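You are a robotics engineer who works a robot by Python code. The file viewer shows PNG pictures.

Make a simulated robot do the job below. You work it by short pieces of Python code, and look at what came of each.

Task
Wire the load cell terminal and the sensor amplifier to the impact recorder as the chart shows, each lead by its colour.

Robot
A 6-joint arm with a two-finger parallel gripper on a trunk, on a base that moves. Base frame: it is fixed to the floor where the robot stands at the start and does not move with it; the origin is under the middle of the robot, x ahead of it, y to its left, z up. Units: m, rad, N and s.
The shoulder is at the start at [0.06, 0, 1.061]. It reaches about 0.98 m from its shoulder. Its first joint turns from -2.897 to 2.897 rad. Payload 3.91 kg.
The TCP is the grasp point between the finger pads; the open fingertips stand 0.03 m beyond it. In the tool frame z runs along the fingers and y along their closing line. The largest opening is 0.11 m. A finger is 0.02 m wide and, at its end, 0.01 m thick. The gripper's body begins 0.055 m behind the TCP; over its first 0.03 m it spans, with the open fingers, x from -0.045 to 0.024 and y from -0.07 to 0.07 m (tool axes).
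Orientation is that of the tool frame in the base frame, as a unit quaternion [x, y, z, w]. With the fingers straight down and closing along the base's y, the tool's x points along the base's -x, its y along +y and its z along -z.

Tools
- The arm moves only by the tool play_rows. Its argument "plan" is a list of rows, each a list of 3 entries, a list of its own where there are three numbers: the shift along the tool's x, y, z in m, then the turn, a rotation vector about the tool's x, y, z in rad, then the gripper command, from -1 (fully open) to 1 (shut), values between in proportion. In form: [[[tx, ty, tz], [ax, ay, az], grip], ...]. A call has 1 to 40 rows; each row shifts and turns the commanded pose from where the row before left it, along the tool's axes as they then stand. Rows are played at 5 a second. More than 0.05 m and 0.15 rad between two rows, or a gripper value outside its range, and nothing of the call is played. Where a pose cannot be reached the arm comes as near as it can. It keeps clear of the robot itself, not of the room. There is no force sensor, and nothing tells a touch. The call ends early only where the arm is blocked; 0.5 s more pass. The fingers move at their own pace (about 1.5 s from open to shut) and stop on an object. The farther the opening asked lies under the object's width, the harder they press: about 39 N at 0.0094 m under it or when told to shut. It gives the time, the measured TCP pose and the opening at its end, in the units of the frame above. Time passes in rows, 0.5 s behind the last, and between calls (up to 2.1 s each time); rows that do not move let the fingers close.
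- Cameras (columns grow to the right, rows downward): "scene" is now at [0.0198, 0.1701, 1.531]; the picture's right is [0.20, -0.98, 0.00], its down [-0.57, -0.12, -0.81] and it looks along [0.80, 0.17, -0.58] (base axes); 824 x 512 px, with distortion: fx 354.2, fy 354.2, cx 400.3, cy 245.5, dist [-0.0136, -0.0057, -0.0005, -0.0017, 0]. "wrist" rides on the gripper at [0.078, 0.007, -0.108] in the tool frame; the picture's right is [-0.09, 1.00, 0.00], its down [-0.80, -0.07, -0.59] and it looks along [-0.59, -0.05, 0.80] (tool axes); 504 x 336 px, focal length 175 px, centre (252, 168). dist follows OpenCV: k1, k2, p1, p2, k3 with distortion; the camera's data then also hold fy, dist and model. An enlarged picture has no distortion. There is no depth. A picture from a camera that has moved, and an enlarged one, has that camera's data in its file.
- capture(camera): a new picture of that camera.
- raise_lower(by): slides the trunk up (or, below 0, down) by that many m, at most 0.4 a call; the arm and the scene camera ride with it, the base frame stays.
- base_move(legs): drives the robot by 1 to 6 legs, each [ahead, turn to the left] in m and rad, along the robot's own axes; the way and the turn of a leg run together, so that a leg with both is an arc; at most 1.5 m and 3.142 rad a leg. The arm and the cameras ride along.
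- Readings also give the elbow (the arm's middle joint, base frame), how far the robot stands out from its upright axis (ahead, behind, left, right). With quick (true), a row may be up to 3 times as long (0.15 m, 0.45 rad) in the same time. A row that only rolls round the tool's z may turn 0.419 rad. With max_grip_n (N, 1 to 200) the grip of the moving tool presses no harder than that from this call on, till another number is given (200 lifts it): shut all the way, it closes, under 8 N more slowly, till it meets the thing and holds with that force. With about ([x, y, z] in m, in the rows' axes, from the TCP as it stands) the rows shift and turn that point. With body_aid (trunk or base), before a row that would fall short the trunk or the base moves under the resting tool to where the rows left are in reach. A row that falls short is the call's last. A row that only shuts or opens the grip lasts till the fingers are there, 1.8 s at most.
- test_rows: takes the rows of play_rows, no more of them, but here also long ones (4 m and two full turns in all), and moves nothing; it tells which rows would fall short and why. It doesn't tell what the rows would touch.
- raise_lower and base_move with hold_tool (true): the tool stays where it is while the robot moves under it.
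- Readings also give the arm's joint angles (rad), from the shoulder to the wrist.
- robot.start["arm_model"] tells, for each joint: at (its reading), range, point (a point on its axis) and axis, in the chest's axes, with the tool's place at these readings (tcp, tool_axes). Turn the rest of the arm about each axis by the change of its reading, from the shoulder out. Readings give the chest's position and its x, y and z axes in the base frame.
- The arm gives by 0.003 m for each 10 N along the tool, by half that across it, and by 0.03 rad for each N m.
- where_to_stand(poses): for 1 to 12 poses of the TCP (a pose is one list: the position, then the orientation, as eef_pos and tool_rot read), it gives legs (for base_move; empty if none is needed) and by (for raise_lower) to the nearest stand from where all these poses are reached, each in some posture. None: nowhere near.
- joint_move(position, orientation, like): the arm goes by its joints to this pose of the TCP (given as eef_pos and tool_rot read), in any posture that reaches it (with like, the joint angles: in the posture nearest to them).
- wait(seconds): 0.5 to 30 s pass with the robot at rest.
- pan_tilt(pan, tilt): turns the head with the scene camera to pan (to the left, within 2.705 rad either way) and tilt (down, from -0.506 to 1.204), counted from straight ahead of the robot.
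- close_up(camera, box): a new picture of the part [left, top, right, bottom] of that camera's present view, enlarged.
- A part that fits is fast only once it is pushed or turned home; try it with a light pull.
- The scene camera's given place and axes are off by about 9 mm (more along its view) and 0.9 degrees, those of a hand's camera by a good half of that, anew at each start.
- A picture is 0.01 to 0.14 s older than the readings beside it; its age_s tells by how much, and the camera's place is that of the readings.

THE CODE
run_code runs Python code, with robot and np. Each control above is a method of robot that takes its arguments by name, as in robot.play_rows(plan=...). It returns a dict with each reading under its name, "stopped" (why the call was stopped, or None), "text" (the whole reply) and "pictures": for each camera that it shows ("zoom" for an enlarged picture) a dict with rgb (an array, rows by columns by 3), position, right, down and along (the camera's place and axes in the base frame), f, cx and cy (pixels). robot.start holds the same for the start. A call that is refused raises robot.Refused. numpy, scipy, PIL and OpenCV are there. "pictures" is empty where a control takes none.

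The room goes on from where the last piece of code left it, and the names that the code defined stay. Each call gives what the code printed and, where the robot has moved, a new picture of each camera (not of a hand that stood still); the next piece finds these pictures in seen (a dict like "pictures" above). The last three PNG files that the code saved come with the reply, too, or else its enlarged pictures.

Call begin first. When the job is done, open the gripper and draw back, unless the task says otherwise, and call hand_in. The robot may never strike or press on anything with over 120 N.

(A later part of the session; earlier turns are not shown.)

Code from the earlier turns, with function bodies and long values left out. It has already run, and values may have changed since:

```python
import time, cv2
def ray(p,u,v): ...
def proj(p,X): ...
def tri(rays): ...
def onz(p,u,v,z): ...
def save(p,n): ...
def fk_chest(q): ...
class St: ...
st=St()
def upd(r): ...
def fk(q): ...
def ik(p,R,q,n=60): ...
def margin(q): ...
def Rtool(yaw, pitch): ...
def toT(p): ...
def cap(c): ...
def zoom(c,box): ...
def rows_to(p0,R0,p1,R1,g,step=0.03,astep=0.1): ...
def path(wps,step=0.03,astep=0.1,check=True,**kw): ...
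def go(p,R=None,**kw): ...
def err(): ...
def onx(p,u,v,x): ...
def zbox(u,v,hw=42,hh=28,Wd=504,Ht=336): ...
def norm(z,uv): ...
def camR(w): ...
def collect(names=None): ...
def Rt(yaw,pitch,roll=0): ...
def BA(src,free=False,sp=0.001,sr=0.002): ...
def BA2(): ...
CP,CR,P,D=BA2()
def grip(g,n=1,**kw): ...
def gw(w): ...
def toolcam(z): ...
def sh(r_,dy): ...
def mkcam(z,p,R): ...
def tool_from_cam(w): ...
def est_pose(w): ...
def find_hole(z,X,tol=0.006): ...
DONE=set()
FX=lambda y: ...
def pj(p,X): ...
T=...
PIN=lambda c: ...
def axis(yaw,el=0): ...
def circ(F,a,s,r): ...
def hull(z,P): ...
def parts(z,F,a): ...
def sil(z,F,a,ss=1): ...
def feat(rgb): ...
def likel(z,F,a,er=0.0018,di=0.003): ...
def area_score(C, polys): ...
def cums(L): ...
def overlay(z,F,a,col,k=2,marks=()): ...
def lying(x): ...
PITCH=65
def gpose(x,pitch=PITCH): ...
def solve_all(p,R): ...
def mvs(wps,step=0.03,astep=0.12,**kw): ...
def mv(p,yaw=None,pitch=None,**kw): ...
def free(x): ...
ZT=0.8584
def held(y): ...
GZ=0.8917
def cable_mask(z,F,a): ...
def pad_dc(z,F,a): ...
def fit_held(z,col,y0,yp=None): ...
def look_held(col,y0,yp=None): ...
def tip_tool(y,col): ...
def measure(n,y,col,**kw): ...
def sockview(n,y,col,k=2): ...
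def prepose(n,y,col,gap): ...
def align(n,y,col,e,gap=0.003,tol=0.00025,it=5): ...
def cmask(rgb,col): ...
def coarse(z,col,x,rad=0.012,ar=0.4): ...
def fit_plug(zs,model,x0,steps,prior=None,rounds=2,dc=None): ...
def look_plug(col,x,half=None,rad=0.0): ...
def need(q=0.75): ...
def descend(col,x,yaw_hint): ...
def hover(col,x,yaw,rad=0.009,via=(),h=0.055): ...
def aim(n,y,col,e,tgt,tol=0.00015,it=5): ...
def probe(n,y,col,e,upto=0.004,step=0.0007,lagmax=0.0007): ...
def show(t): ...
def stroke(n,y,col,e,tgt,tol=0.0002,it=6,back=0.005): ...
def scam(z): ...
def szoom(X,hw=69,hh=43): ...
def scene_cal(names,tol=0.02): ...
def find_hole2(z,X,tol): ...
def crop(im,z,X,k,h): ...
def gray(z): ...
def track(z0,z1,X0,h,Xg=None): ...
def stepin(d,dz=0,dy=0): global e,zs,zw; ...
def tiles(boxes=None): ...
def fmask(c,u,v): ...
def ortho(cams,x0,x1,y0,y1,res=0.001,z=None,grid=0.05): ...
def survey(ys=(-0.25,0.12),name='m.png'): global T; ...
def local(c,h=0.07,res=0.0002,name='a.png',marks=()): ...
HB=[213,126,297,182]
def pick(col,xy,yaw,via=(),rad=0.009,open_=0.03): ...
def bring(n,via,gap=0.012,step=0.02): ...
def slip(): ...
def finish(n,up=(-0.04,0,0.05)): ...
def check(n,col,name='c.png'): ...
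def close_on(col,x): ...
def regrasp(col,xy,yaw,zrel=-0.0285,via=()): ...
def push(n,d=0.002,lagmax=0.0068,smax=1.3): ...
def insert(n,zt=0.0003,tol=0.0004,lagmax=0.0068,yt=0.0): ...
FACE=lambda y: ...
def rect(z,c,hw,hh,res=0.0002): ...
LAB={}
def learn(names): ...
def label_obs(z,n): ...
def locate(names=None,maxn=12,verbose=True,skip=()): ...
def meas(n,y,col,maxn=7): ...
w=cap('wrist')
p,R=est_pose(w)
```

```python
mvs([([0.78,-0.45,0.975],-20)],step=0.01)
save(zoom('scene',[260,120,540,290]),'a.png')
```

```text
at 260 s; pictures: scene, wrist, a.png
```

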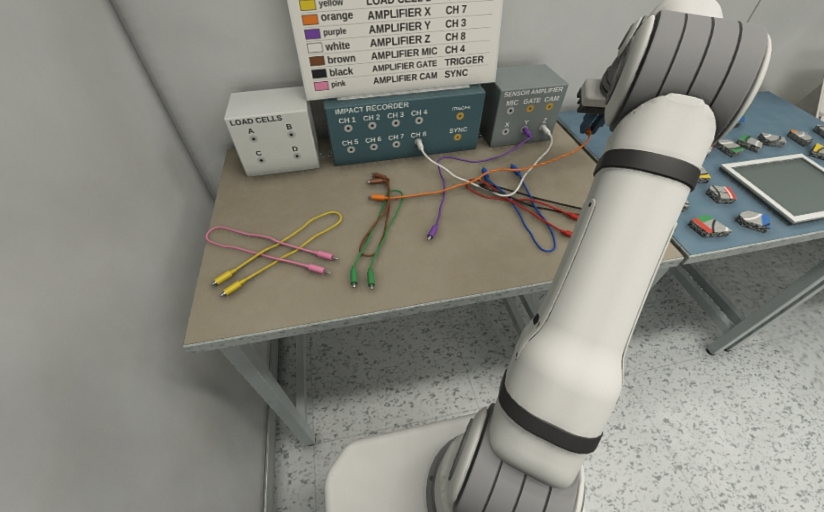

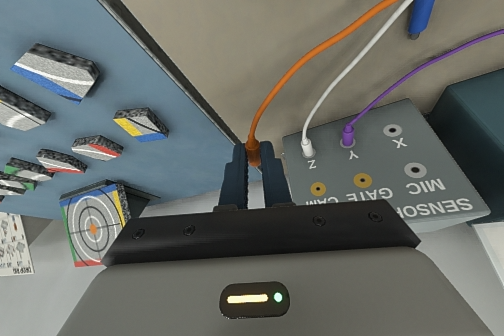

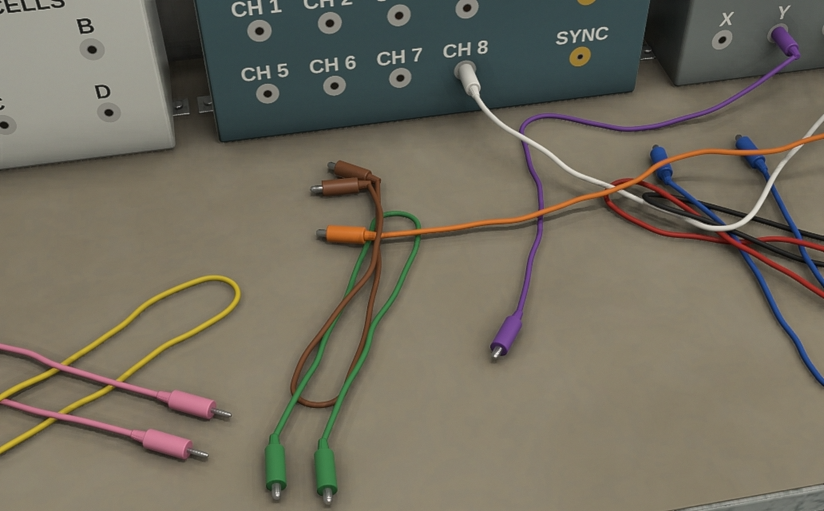

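```python
bring('X',[([0.79,-0.33,0.965],0)])
print(st.used)
```

```text
at X e [-11.35  -0.77  -0.15] held fit [ 25.74   0.66 -26.92] [0.2 0.1] 0.91 w 0.0108
['X', 'LY', 'LZ', 'LSYNC', 'SYNC']
at 263 s; pictures: scene, wrist, s.png
```

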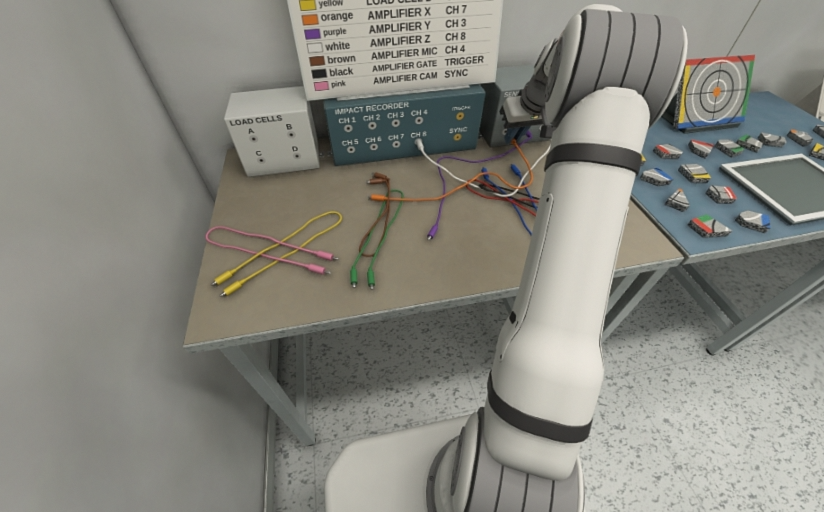

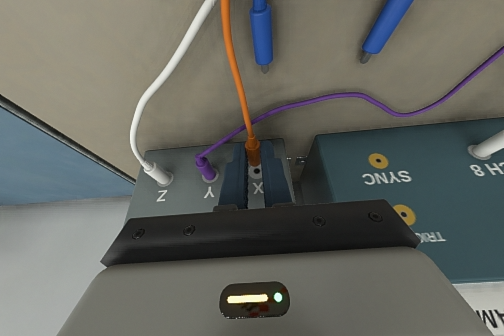

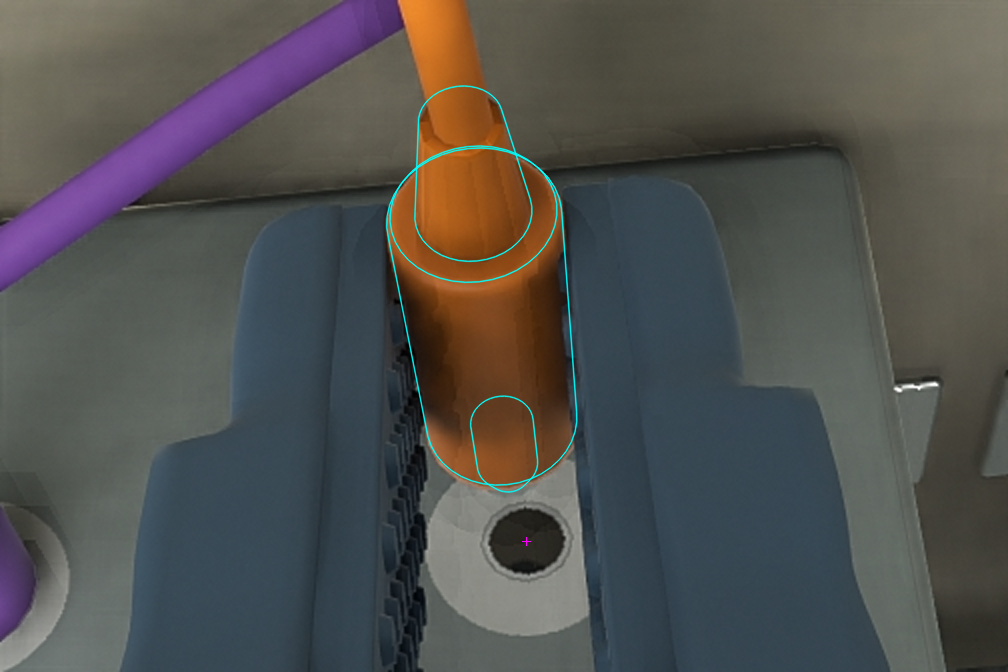

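```python
def finish(n,up=(-0.04,0,0.05)):
    y,col=st.y,st.col; eh=st.e.copy()
    cn=st.c0+(eh-st.e0)
    mv(cn-[0.0015,0,0],step=0.002); e=meas(n,y,col); print('pull moved',np.round((e-eh)*1000,2))
    if e[0]-eh[0]<-0.0006: raise RuntimeError('came loose on light pull')
    mvs([(cn+[0.002,0,0],),(cn,)],step=0.002)
    grip(gw(0.026)); DONE.add(n)
    mvs([(st.pc+[-0.010,0,0.022],),(st.pc+np.array(up),)],step=0.012)
    check(n,col)
ok=insert('X'); print(ok)
if ok: finish('X')
```

```text
stroke [-3.08  0.51  0.45]
   stroke [-2.49  0.46 -0.75]
   stroke [-1.94 -0.06  1.09]
   stroke [-2.33 -0.   -0.27]
   stroke [-2.49  0.17  0.48]
   e [ 0.39 -0.09  0.79] lag 1.12 slip [ 0.   -0.01] 0.97
   e [0.95 0.03 0.83] lag 2.56 slip [-0.   -0.01] 0.97
   e [2.14 0.03 0.83] lag 3.37 slip [-0.   -0.01] 0.97
   e [2.99 0.04 0.81] lag 4.52 slip [-0.01 -0.  ] 0.96
   e [6.44 0.01 0.83] lag 3.07 slip [-0.   -0.01] 0.96
   e [7.7  0.01 0.77] lag 3.81 slip [-0.   -0.01] 0.95
   e [ 7.79 -0.03  0.74] lag 5.72 slip [ 0.01 -0.02] 0.95
True
pull moved [-0.06  0.13  0.09]
X orange seated fit: gap mm -0.7 tilt [0.1 0.2] q 0.89
at 279 s; pictures: scene, wrist, s.png, c.png
```

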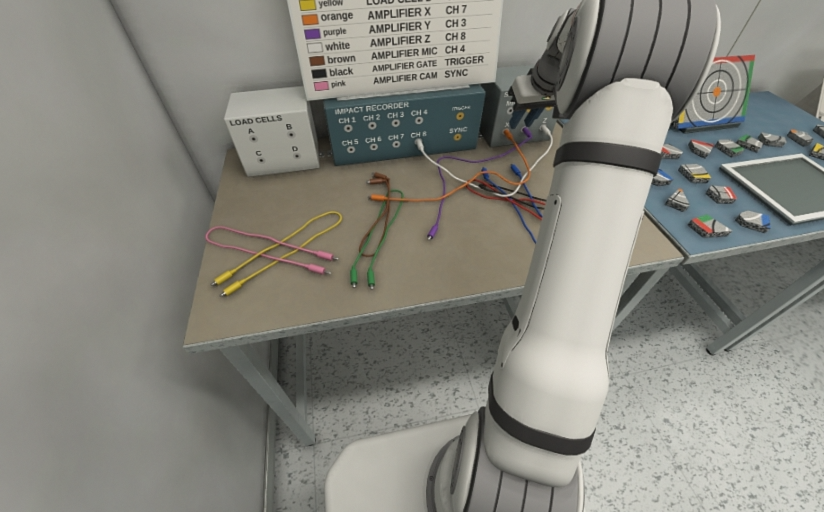

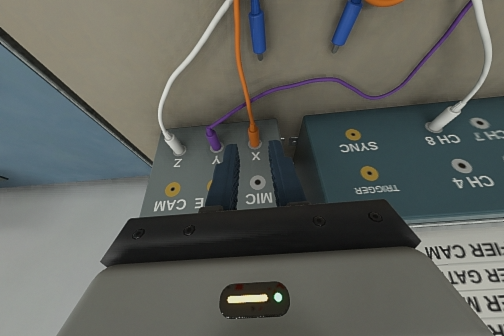

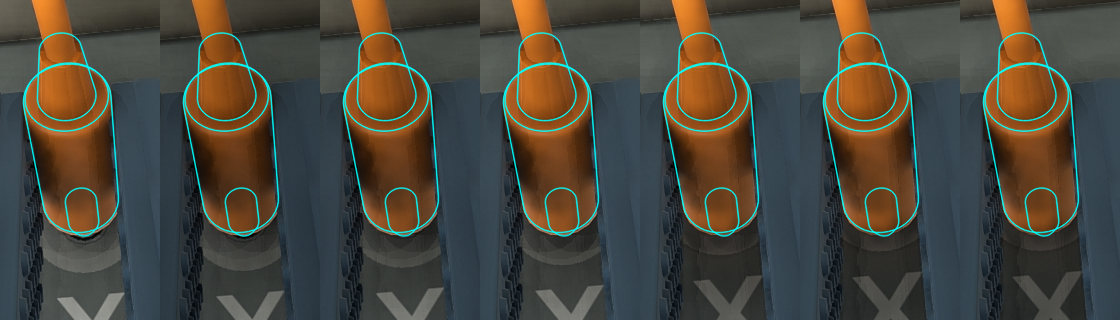

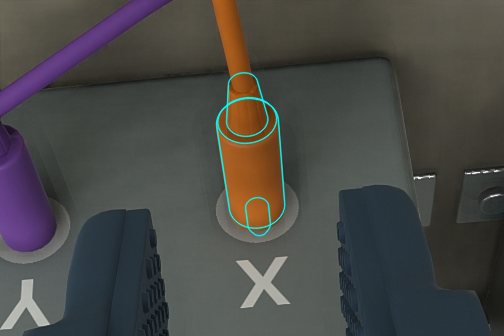

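```python
def close_on(col,x):
    F,a=lying(x); Rl=st.Re@Rtool(0,PITCH).T; h=Rl.T@(F-st.pe); c=Rtool(0,PITCH)@CP
    zt=0.4*(h[2]-0.0006)+0.6*-0.0278; h=c+(h-c)*(zt-c[2])/(h[2]-c[2])
    dyaw=np.degrees(np.arctan2(*(Rl.T@a)[[1,0]]))
    print('before closing',np.round(h*1000,2),'dyaw',round(dyaw,1))
    grip(1)
    st.y=np.array([h[0],0.00065,h[2],0,0]); st.col=col
    st.zg=toolcam(zoom('wrist',HB)); print('w',st.w)
    yf,q=fit_held(st.zg,col,st.y); print('held fit',np.round(yf[:3]*1000,2),np.round(np.degrees(yf[3:]),1),round(q,2))
    return overlay(st.zg,*held(st.y),col,1)
FWD=0.025
st.g=-1
mvs([([0.79,-0.3,1.02],0,65),([0.78,0.03,1.02],0,90),([0.79,0.03,1.0],0,95)])
local([0.75,0.03],h=0.11,res=0.00025)
```

```text
at 282 s; pictures: scene, wrist, a.png
```

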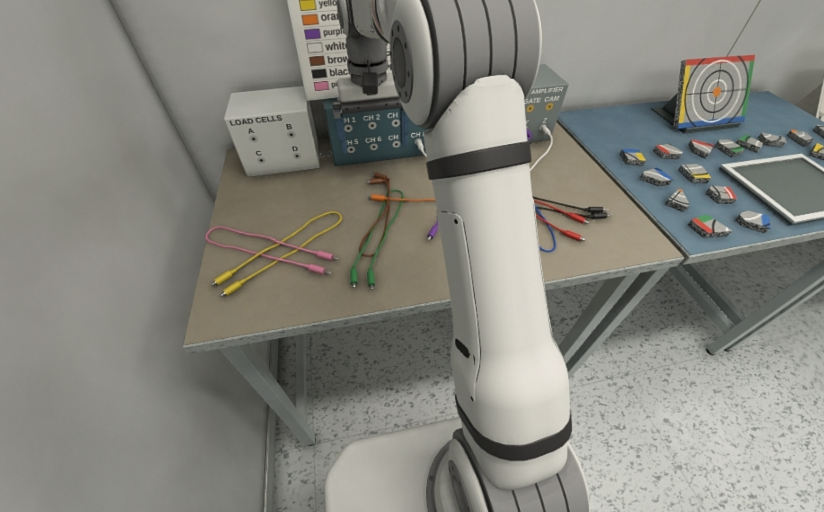

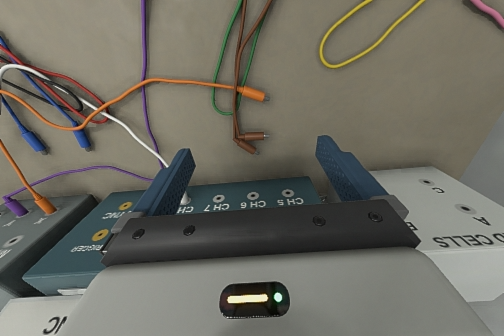

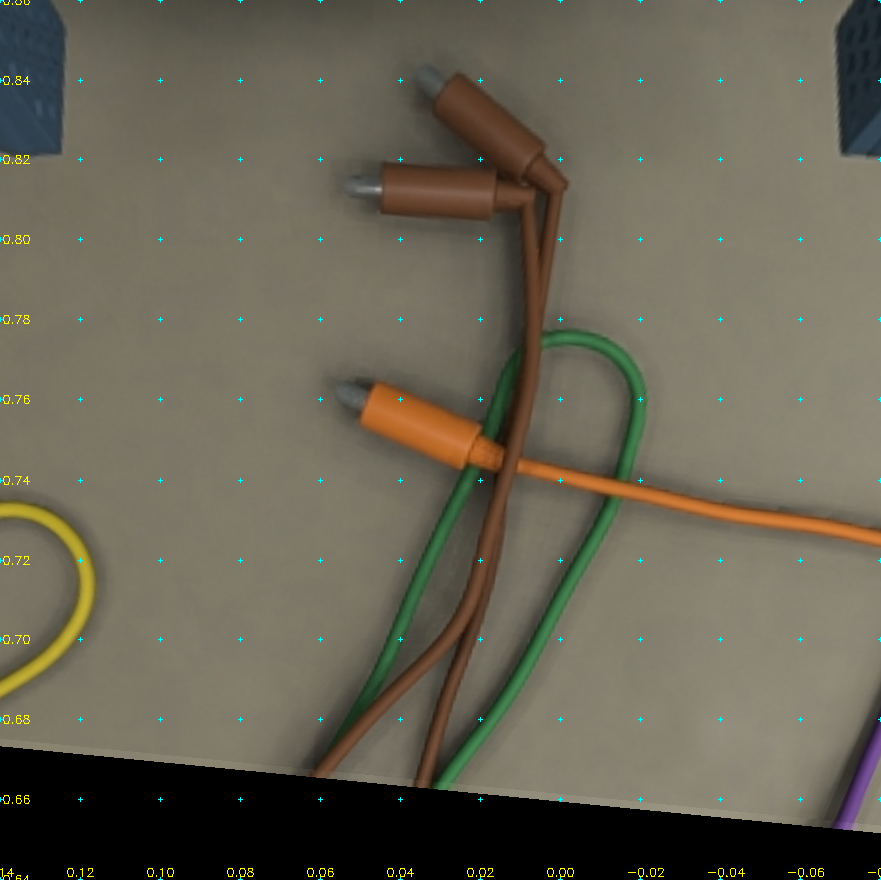

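```python
def vgrab(xy,yaw,op=0.018,z=0.8908,via=(),close=True):
    st.g=gw(op)
    mvs(list(via)+[([xy[0],xy[1],0.93],yaw,90)])
    w=cap('wrist');p,R=est_pose(w);b=p-st.pc
    mvs([(np.array([xy[0],xy[1],z+0.008])-b,),(np.array([xy[0],xy[1],z])-b,)],step=0.012)
    print('down at',st.p); st.b=b
    save(zoom('wrist',[192,110,318,194]),'d.png')
    if close: grip(1); print('w',st.w)
def vdrop(xy,yaw,via=(),op=0.026,z=0.893,lift=0.06):
    mvs(list(via)+[(np.array([xy[0],xy[1],z+0.015])-st.b,yaw),(np.array([xy[0],xy[1],z])-st.b,)],step=0.02)
    grip(gw(op)); mv(st.pc+[0,0,lift],step=0.02)
st.g=gw(0.02)
x,im=hover('brown',(0.812,0.031),88,rad=0.003,via=[([0.78,0.02,1.0],70,80)])
save(im,'a.png')
```

```text
brown fit [0.8121 0.0303] 87.2 q 0.59 tool z 0.9472 bias [-0.6  0.2  0.5]
at 286 s; pictures: scene, wrist, d.png, a.png
```

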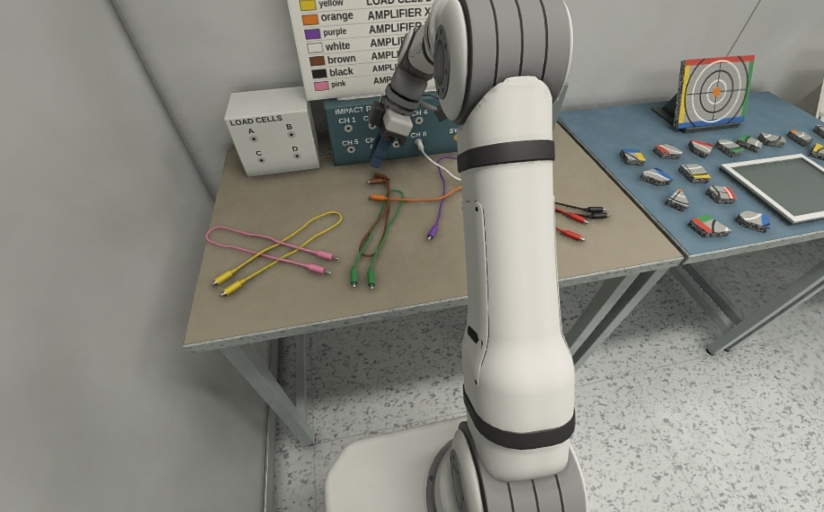

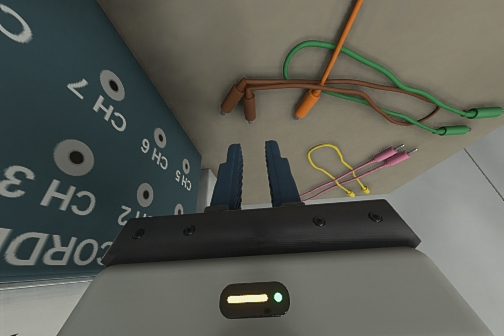

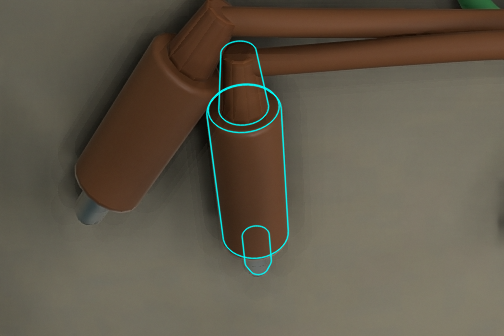

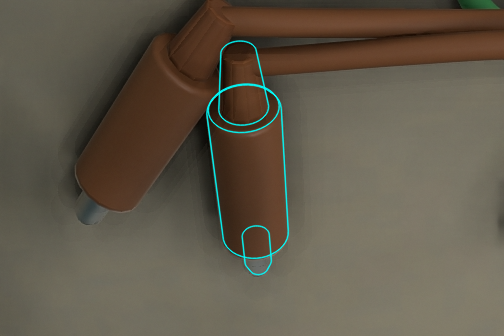

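```python
b=st.pe-st.pc; st.b=b
F,a=lying(x); p=F-a*0.012+[-0.002,0,0]; p[2]=GZ
mvs([(p+[0,0,0.015]-b,87),(p-b,)],step=0.01); print(*err())
save(zoom('wrist',[192,110,318,194]),'d.png')
grip(1); print(st.w)
mvs([(st.pc+[0,0,0.04],),([0.78,0.12,0.95],70),([0.785,0.17,0.92],60),(np.array([0.785,0.17,GZ+0.001])-b,60)],step=0.015)
grip(gw(0.03)); mv(st.pc+[-0.01,-0.02,0.07],step=0.02)
st.g=-1
mv([0.76,0.08,1.0],0,98)
local([0.70,0.08],h=0.16,res=0.0004)
```

```text
p [0.811  0.0335 0.8908] dp(mm) [ 0.3  1.4 -0.4] dR(mrad) [2.8 0.4 5.1] w 0.0199 q [ 0.051  0.637  0.     1.492  0.504  1.072 -1.831] cz 0.9423
0.0107
at 297 s; pictures: scene, wrist, d.png, a.png
```

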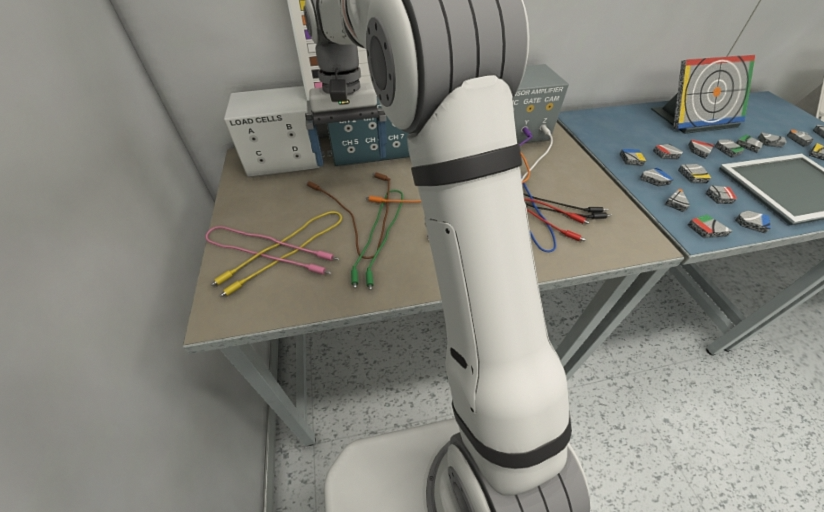

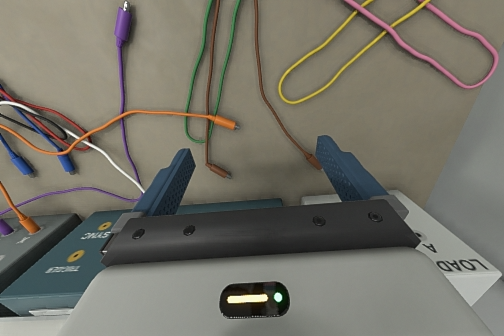

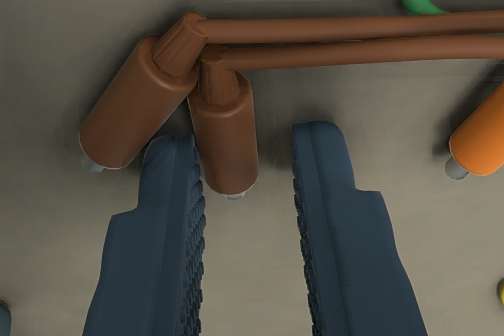

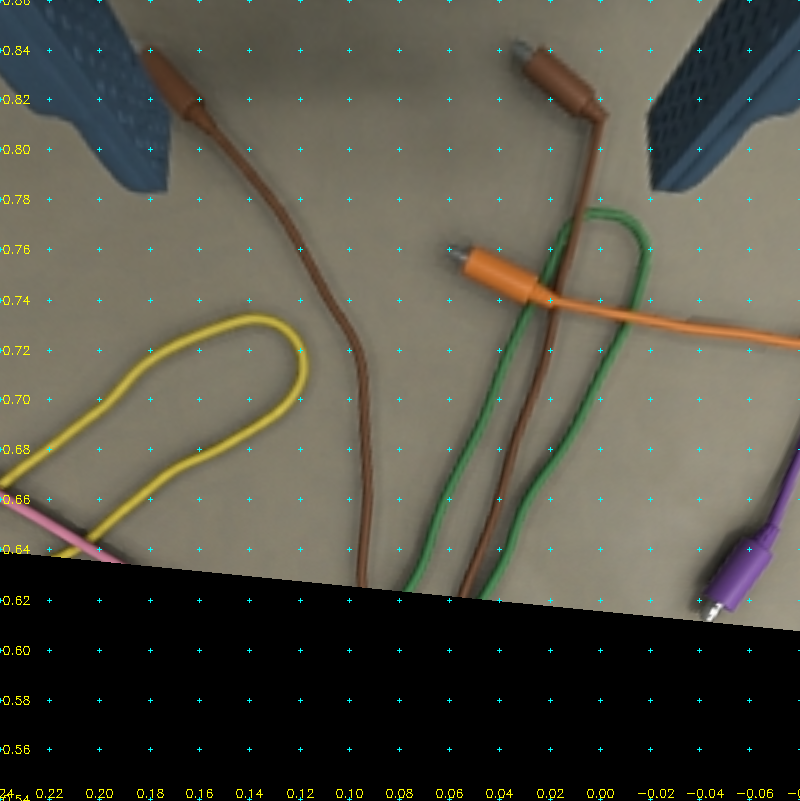

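```python
def rough(col,xy,yaw,fwd=0.014,op=0.026,via=(),side=0.0,rad=0.006,dz=0.0):
    st.g=gw(op)
    x,im=hover(col,xy,yaw,rad=rad,via=via); need(0.5)
    b=st.pe-st.pc; st.b=b
    F,a=lying(x); p=F-a*fwd+np.cross([0,0,1],a)*side; p[2]=GZ+dz
    yw=yaw+((np.degrees(x[2])-yaw+180)%360-180)
    mvs([(p+[0,0,0.015]-b,yw),(p-b,)],step=0.01); print(*err())
    save(np.hstack([im,zoom('wrist',[192,110,318,194])['rgb']]),'d.png')
    grip(1); print('w',st.w); return x
def lay(xy,yaw,via=(),op=0.03,lift=0.05):
    mvs(list(via)+[(np.array([xy[0],xy[1],GZ+0.015])-st.b,yaw),(np.array([xy[0],xy[1],GZ+0.001])-st.b,)],step=0.015)
    grip(gw(op)); mv(st.pc+[0,0,lift],step=0.02); upd(robot.wait(seconds=0.7))
x=rough('orange',(0.749,0.040),66,via=[([0.75,0.04,0.98],50,75)])
lay((0.757,0.070),76,via=[(st.pc+[0,0,0.012],)])
x,im=look_plug('orange',np.array([0.756,0.068,np.radians(76)]),rad=0.012); save(im,'a.png')
```

```text
orange fit [0.7495 0.0407] 63.2 q 0.87 tool z 0.9472 bias [-0.5  0.3  0.5]
p [0.7492 0.0393 0.892 ] dp(mm) [-0.8 -1.1  0.8] dR(mrad) [-0.6 -0.3  8.6] w 0.0257 q [ 0.026  0.429  0.     1.852  0.593  0.757 -1.55 ] cz 0.9423
w 0.0109
orange fit [0.7553 0.0698] 75.1 q 0.89 tool z 0.942 bias [-1.  -0.1 -0.1]
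at 307 s; pictures: scene, wrist, d.png, a.png
```

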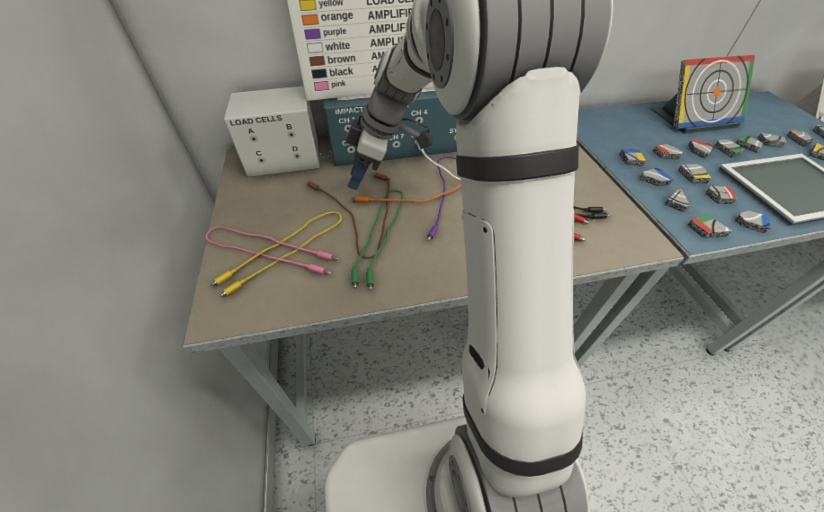

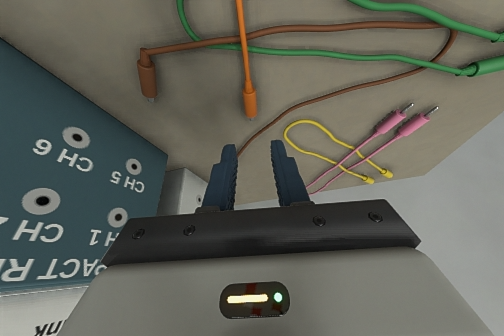

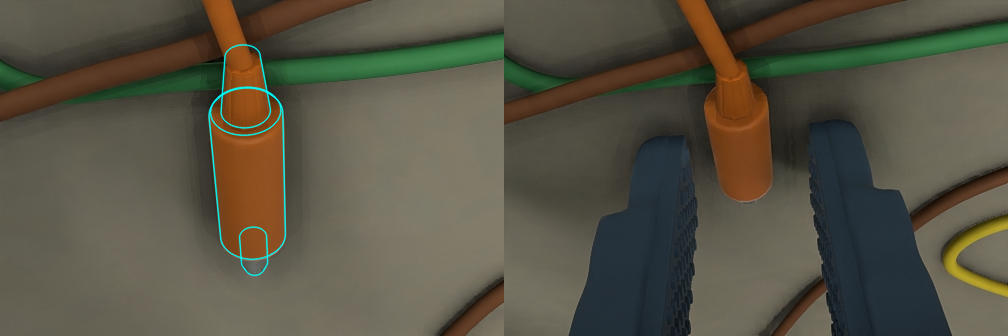

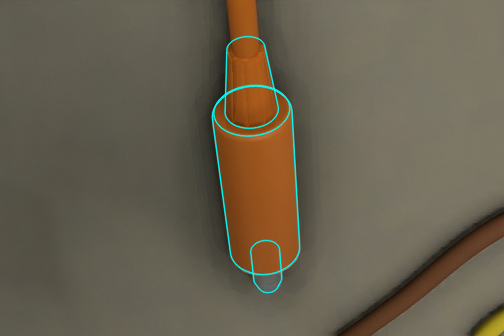

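```python
def grasp_here(col,x,yaw,im0=None):
    x,im=descend(col,x,yaw); save(im,'d.png'); need()
    if st.pe[2]>0.8932: print('WARNING: hand high',st.pe[2])
    i2=close_on(col,x); save(np.hstack([im,i2]),'d.png')
    if not 0.009<st.w<0.0125: raise RuntimeError('odd grip width')
grasp_here('orange',x,75)
bring('CH7',[(st.pc+[0,0,0.05],),([0.79,0.0,0.95],20),([0.81,-0.03,0.94],0)])
```

```text
orange fit [0.7566 0.0698] 75.0 q 0.88 tool z 0.9075 bias [-0.7 -0.1 -0.4]
orange fit [0.7561 0.0683] 75.2 q 0.9 tool z 0.8918 bias [-0.9 -1.4  0.1]
before closing [ 25.72   0.65 -27.87] dyaw 0.1
w 0.0108
held fit [ 25.85   0.71 -27.64] [0.5 0.2] 0.91
at CH7 e [-12.46  -0.63  -0.21] held fit [ 25.78   0.74 -27.58] [0.5 0.4] 0.91 w 0.0108
at 314 s; pictures: scene, wrist, d.png, s.png
```

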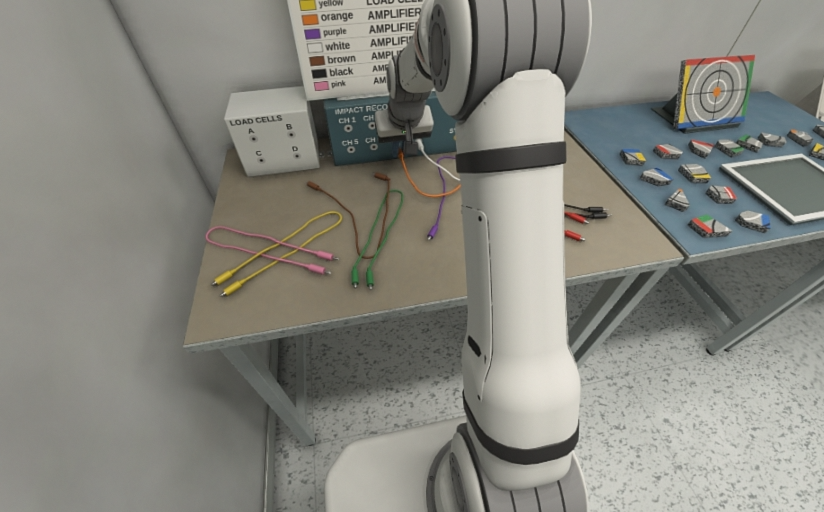

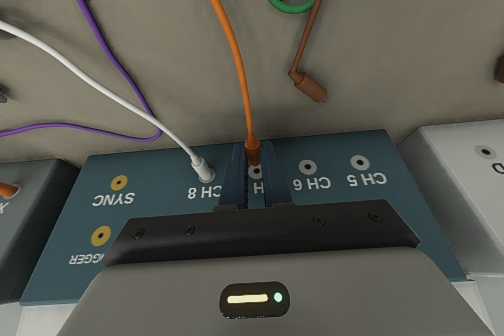

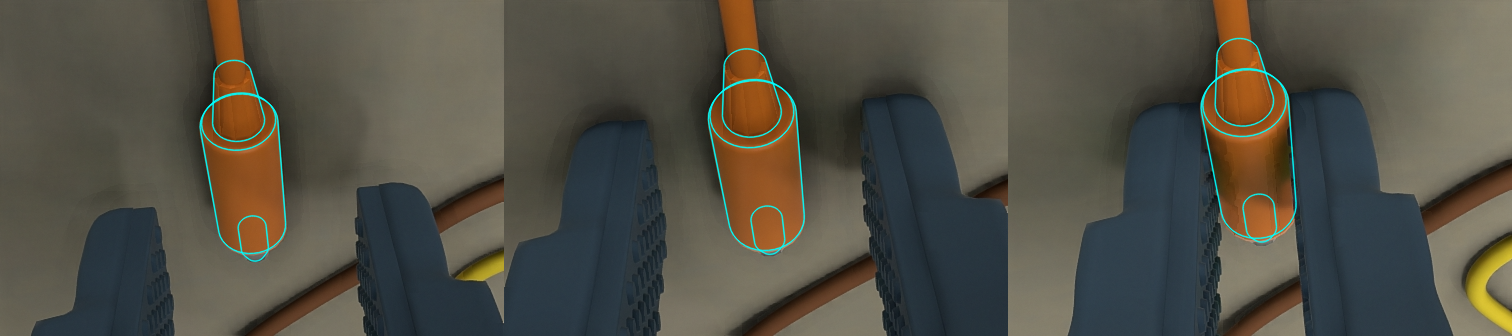

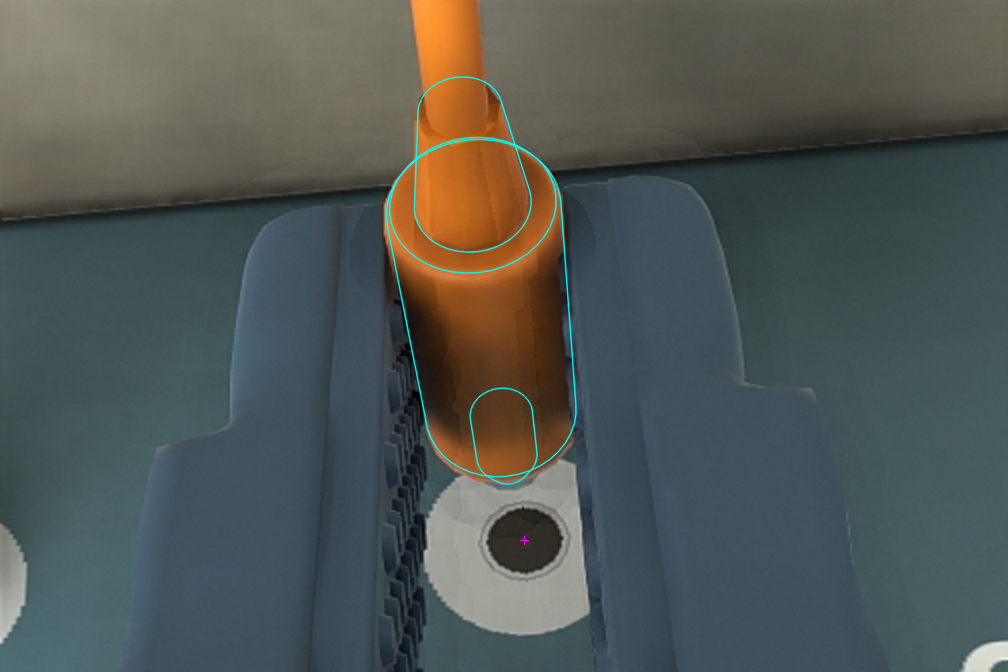

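```python
ok=insert('CH7',zt=0.0002); print(ok)
if ok:
    finish('CH7')
    def survey(ys=(-0.25,0.12),name='m.png'):
        global T
        st.g=1;T=[]
        ys=sorted(ys,key=lambda y:abs(y-st.pc[1]))
        mv([min(st.pc[0],0.76),st.pc[1],max(st.pc[2],1.04)])
        for y_ in ys:
            mv([0.69,y_,1.13],0,99); T+=tiles()
        im=ortho(T,0.46,0.93,-0.54,0.42,0.0007); save(im,name)
    survey()
```

```text
stroke [-1.94  0.06 -0.06]
   e [ 1.04 -0.01  0.05] lag 1.02 slip [ 0.   -0.01] 0.99
   e [ 2.12 -0.03  0.07] lag 1.93 slip [ 0.01 -0.01] 0.98
   e [ 3.16 -0.04  0.07] lag 2.9 slip [ 0.02 -0.01] 0.98
   e [ 3.62 -0.02  0.07] lag 4.44 slip [ 0.02 -0.01] 0.98
   e [ 5.   -0.03  0.05] lag 5.05 slip [ 0.03 -0.02] 0.98
   e [7.97 0.01 0.03] lag 4.09 slip [ 0.03 -0.02] 0.97
   e [8.91 0.02 0.02] lag 5.15 slip [ 0.04 -0.02] 0.97
   e [8.93 0.02 0.02] lag 7.12 slip [ 0.04 -0.02] 0.97
True
pull moved [0.   0.02 0.08]
CH7 orange seated fit: gap mm -0.5 tilt [0.2 0.3] q 0.9
at 332 s; pictures: scene, wrist, s.png, c.png, m.png
```

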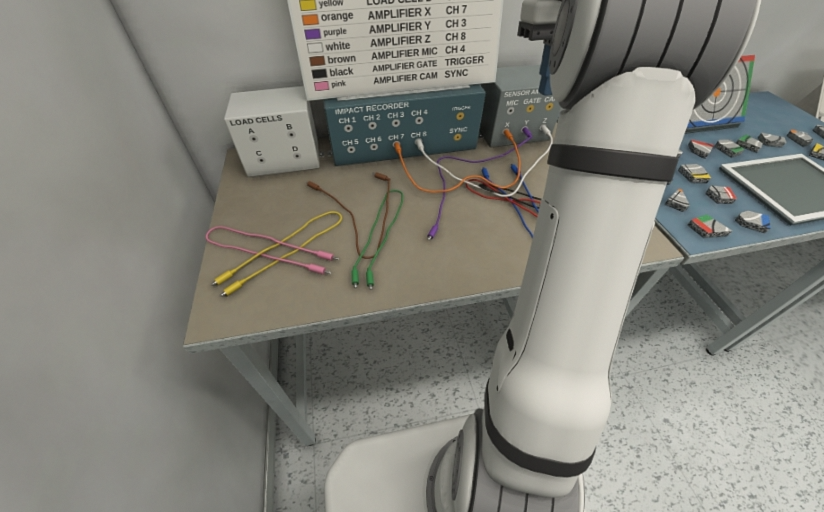

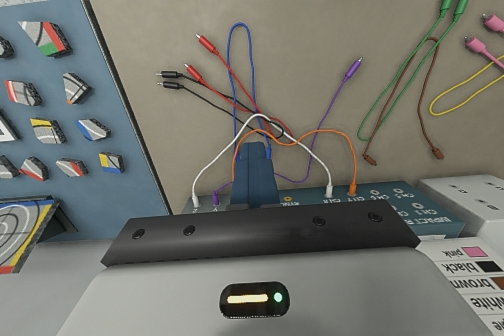

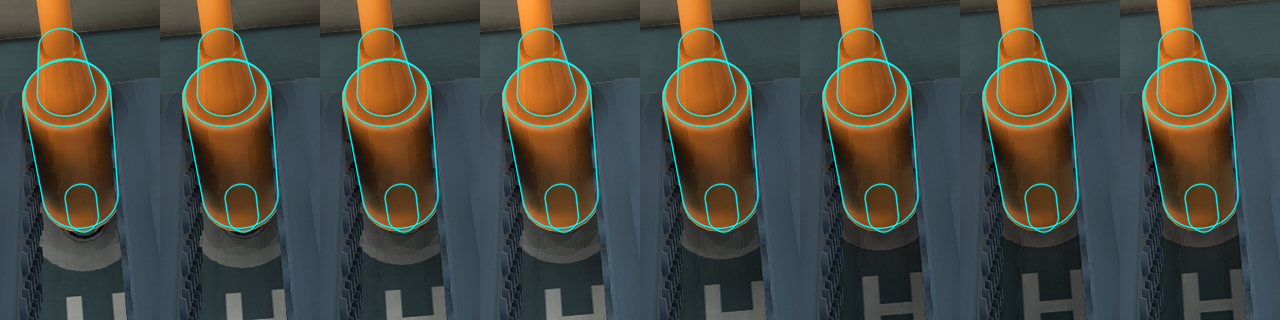

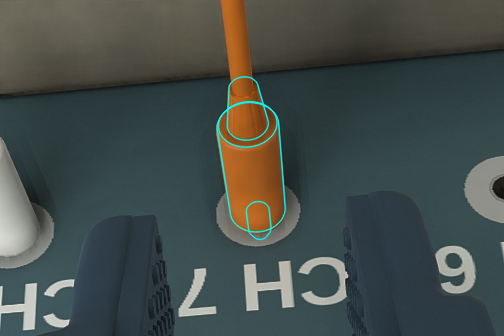

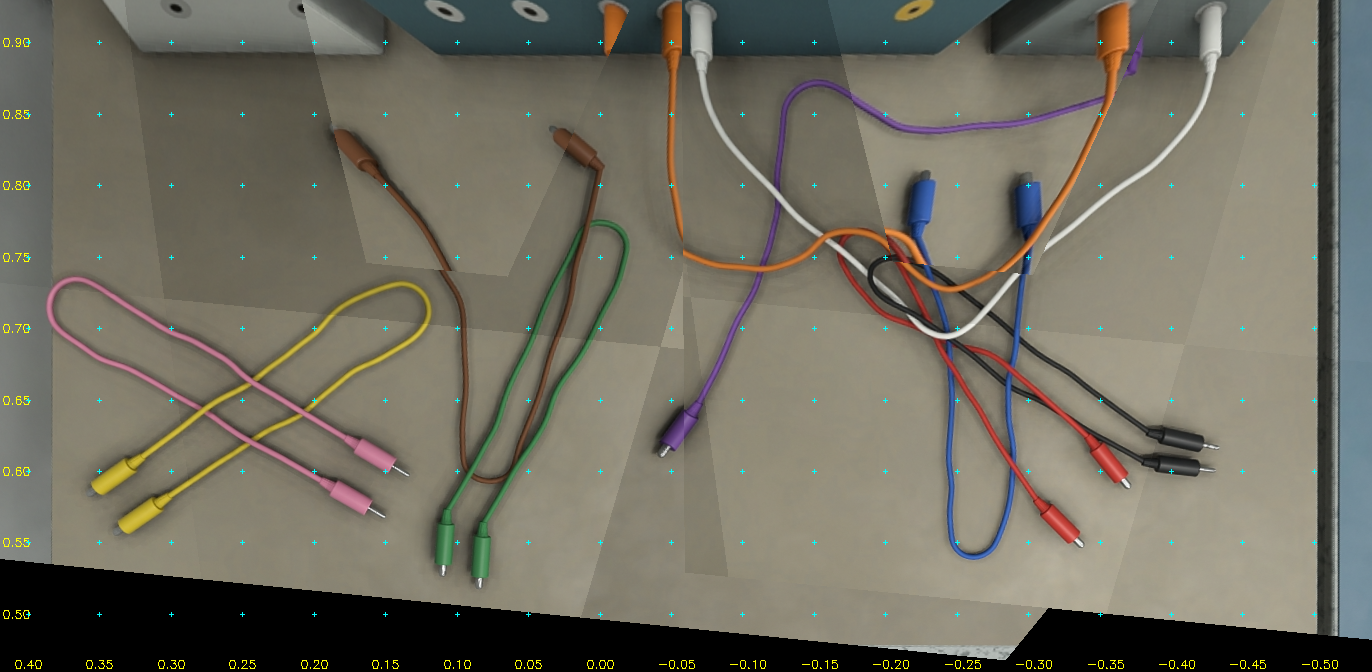

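```python
st.g=-1
mv([0.755,-0.25,0.99],0,100)
w=cap('wrist');p,R=est_pose(w)
TT=[mkcam(zoom('wrist',[a,b,a+108,b+72]),p,R) for a in(150,246) for b in(10,72,134)]
for t in TT: t['wrist']=False
save(ortho(TT,0.63,0.82,-0.36,-0.13,0.0002,z=ZT+0.007,grid=0.02),'a.png')
```

```text
at 334 s; pictures: scene, wrist, a.png
```

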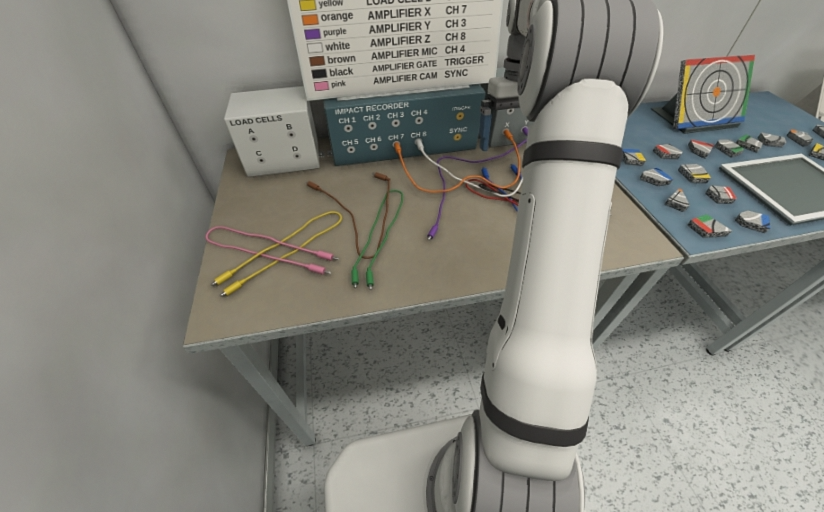

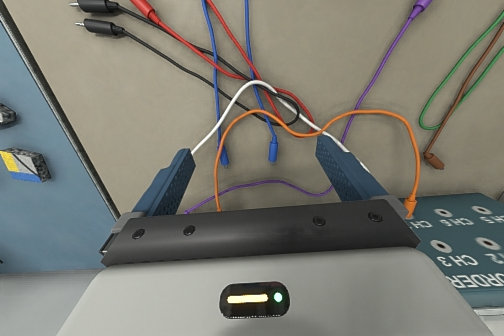

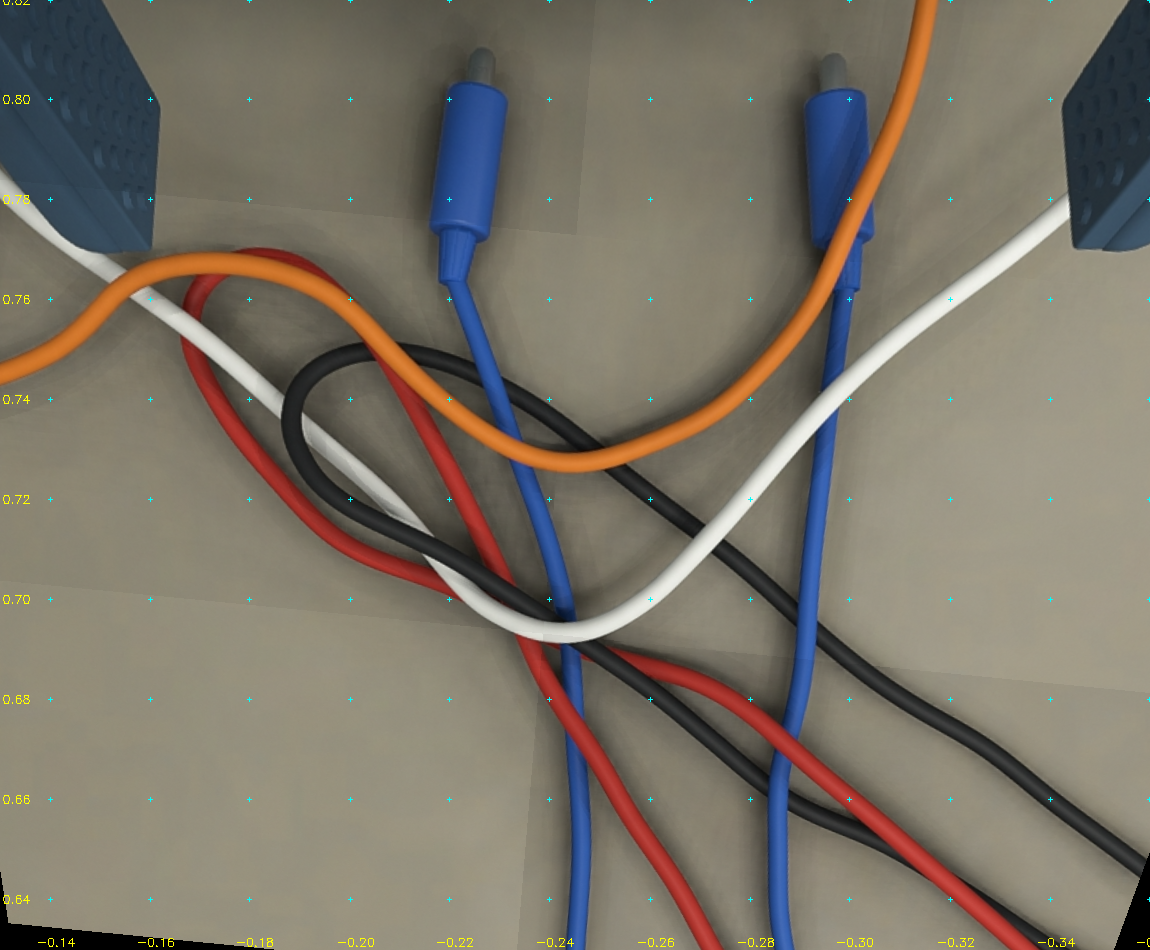

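```python
def cable_h(cams,col,xy,dirv,hs=np.arange(0.002,0.045,0.001)):
    pass
mv([0.70,-0.25,0.955],0,66)
w=cap('wrist');p,R=est_pose(w)
z2=mkcam(zoom('wrist',[160,90,340,210]),p,R); z2['wrist']=False
save(np.ascontiguousarray(cv2.resize(z2['rgb'],None,fx=2,fy=2,interpolation=cv2.INTER_CUBIC)[::-1,::-1]),'b.png')
mv([0.62,-0.27,0.98],0,100)
local([0.59,-0.30],h=0.12,res=0.0003)
```

```text
at 337 s; pictures: scene, wrist, b.png, a.png
```

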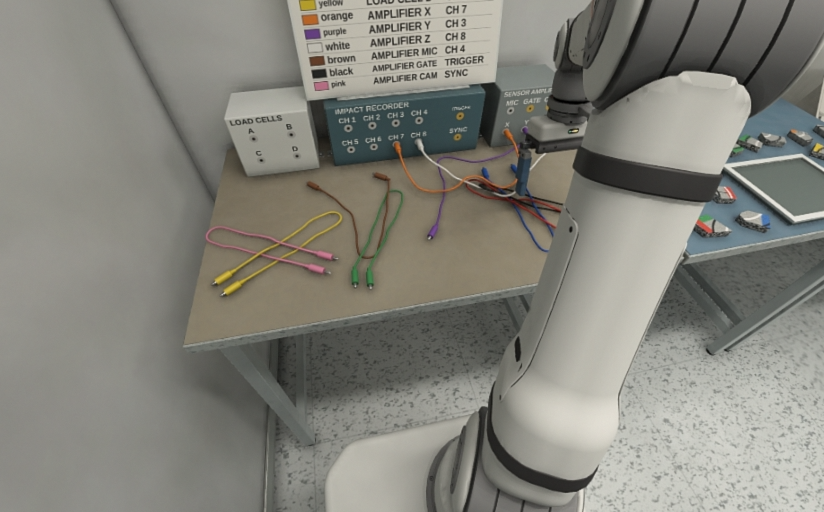

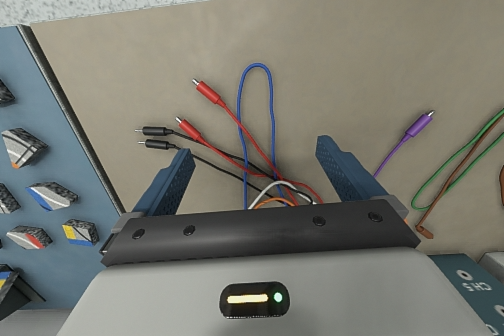

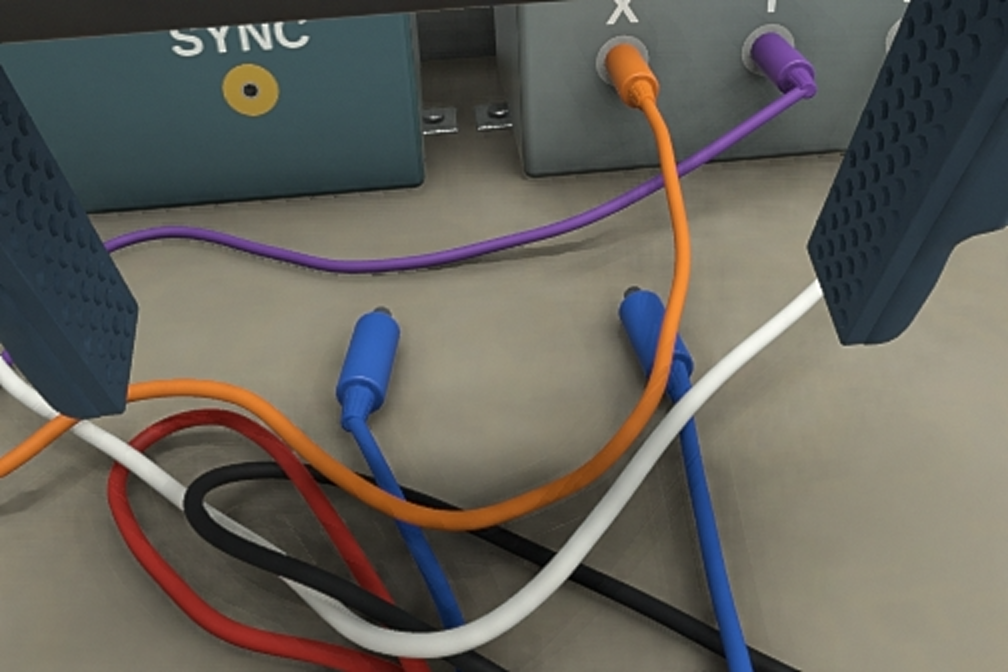

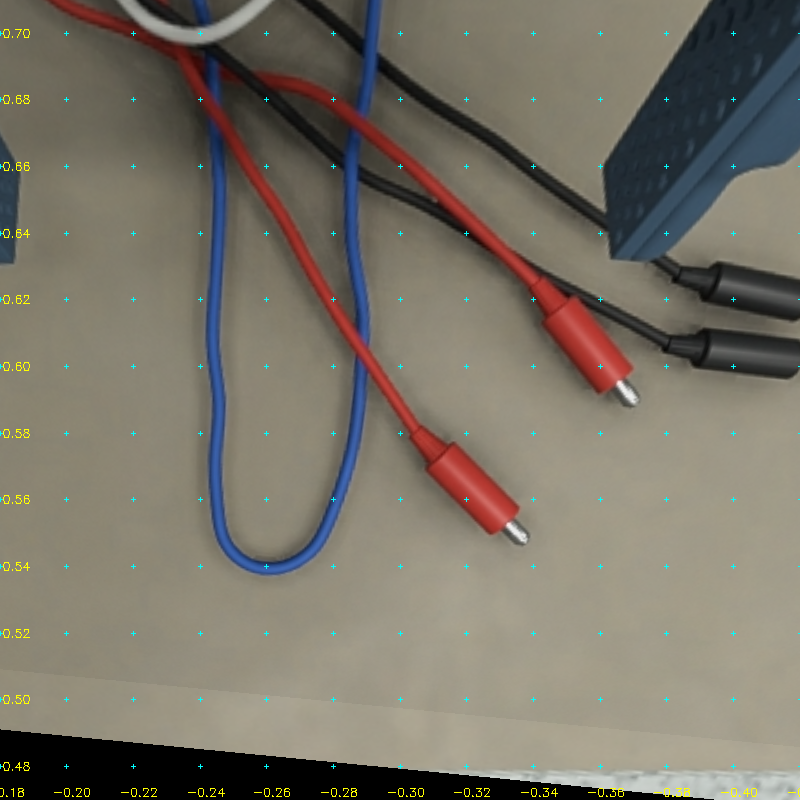

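```python
x=rough('red',(0.563,-0.321),-138,fwd=0.022,op=0.03,via=[([0.58,-0.30,0.99],-90,80)])
lay((0.60,-0.145),-140,via=[(st.pc+[0,0,0.045],),([0.58,-0.23,0.95],-140)])
st.g=gw(0.024)
mvs([([0.58,-0.2,0.99],-120,75),([0.56,-0.26,0.97],-90,90)])
local([0.60,-0.23],h=0.13,res=0.0003)
```

```text
red fit [ 0.5643 -0.3236] -135.1 q 0.93 tool z 0.9472 bias [-1.1 -1.5  0.5]
p [ 0.571  -0.3188  0.8925] dp(mm) [-0.  -2.3  1.3] dR(mrad) [-0.1 -0.   0.4] w 0.0296 q [ 0.499  0.391  0.     1.916 -0.492  1.025  2.159] cz 0.9427
w 0.0109
at 353 s; pictures: scene, wrist, d.png, a.png
```

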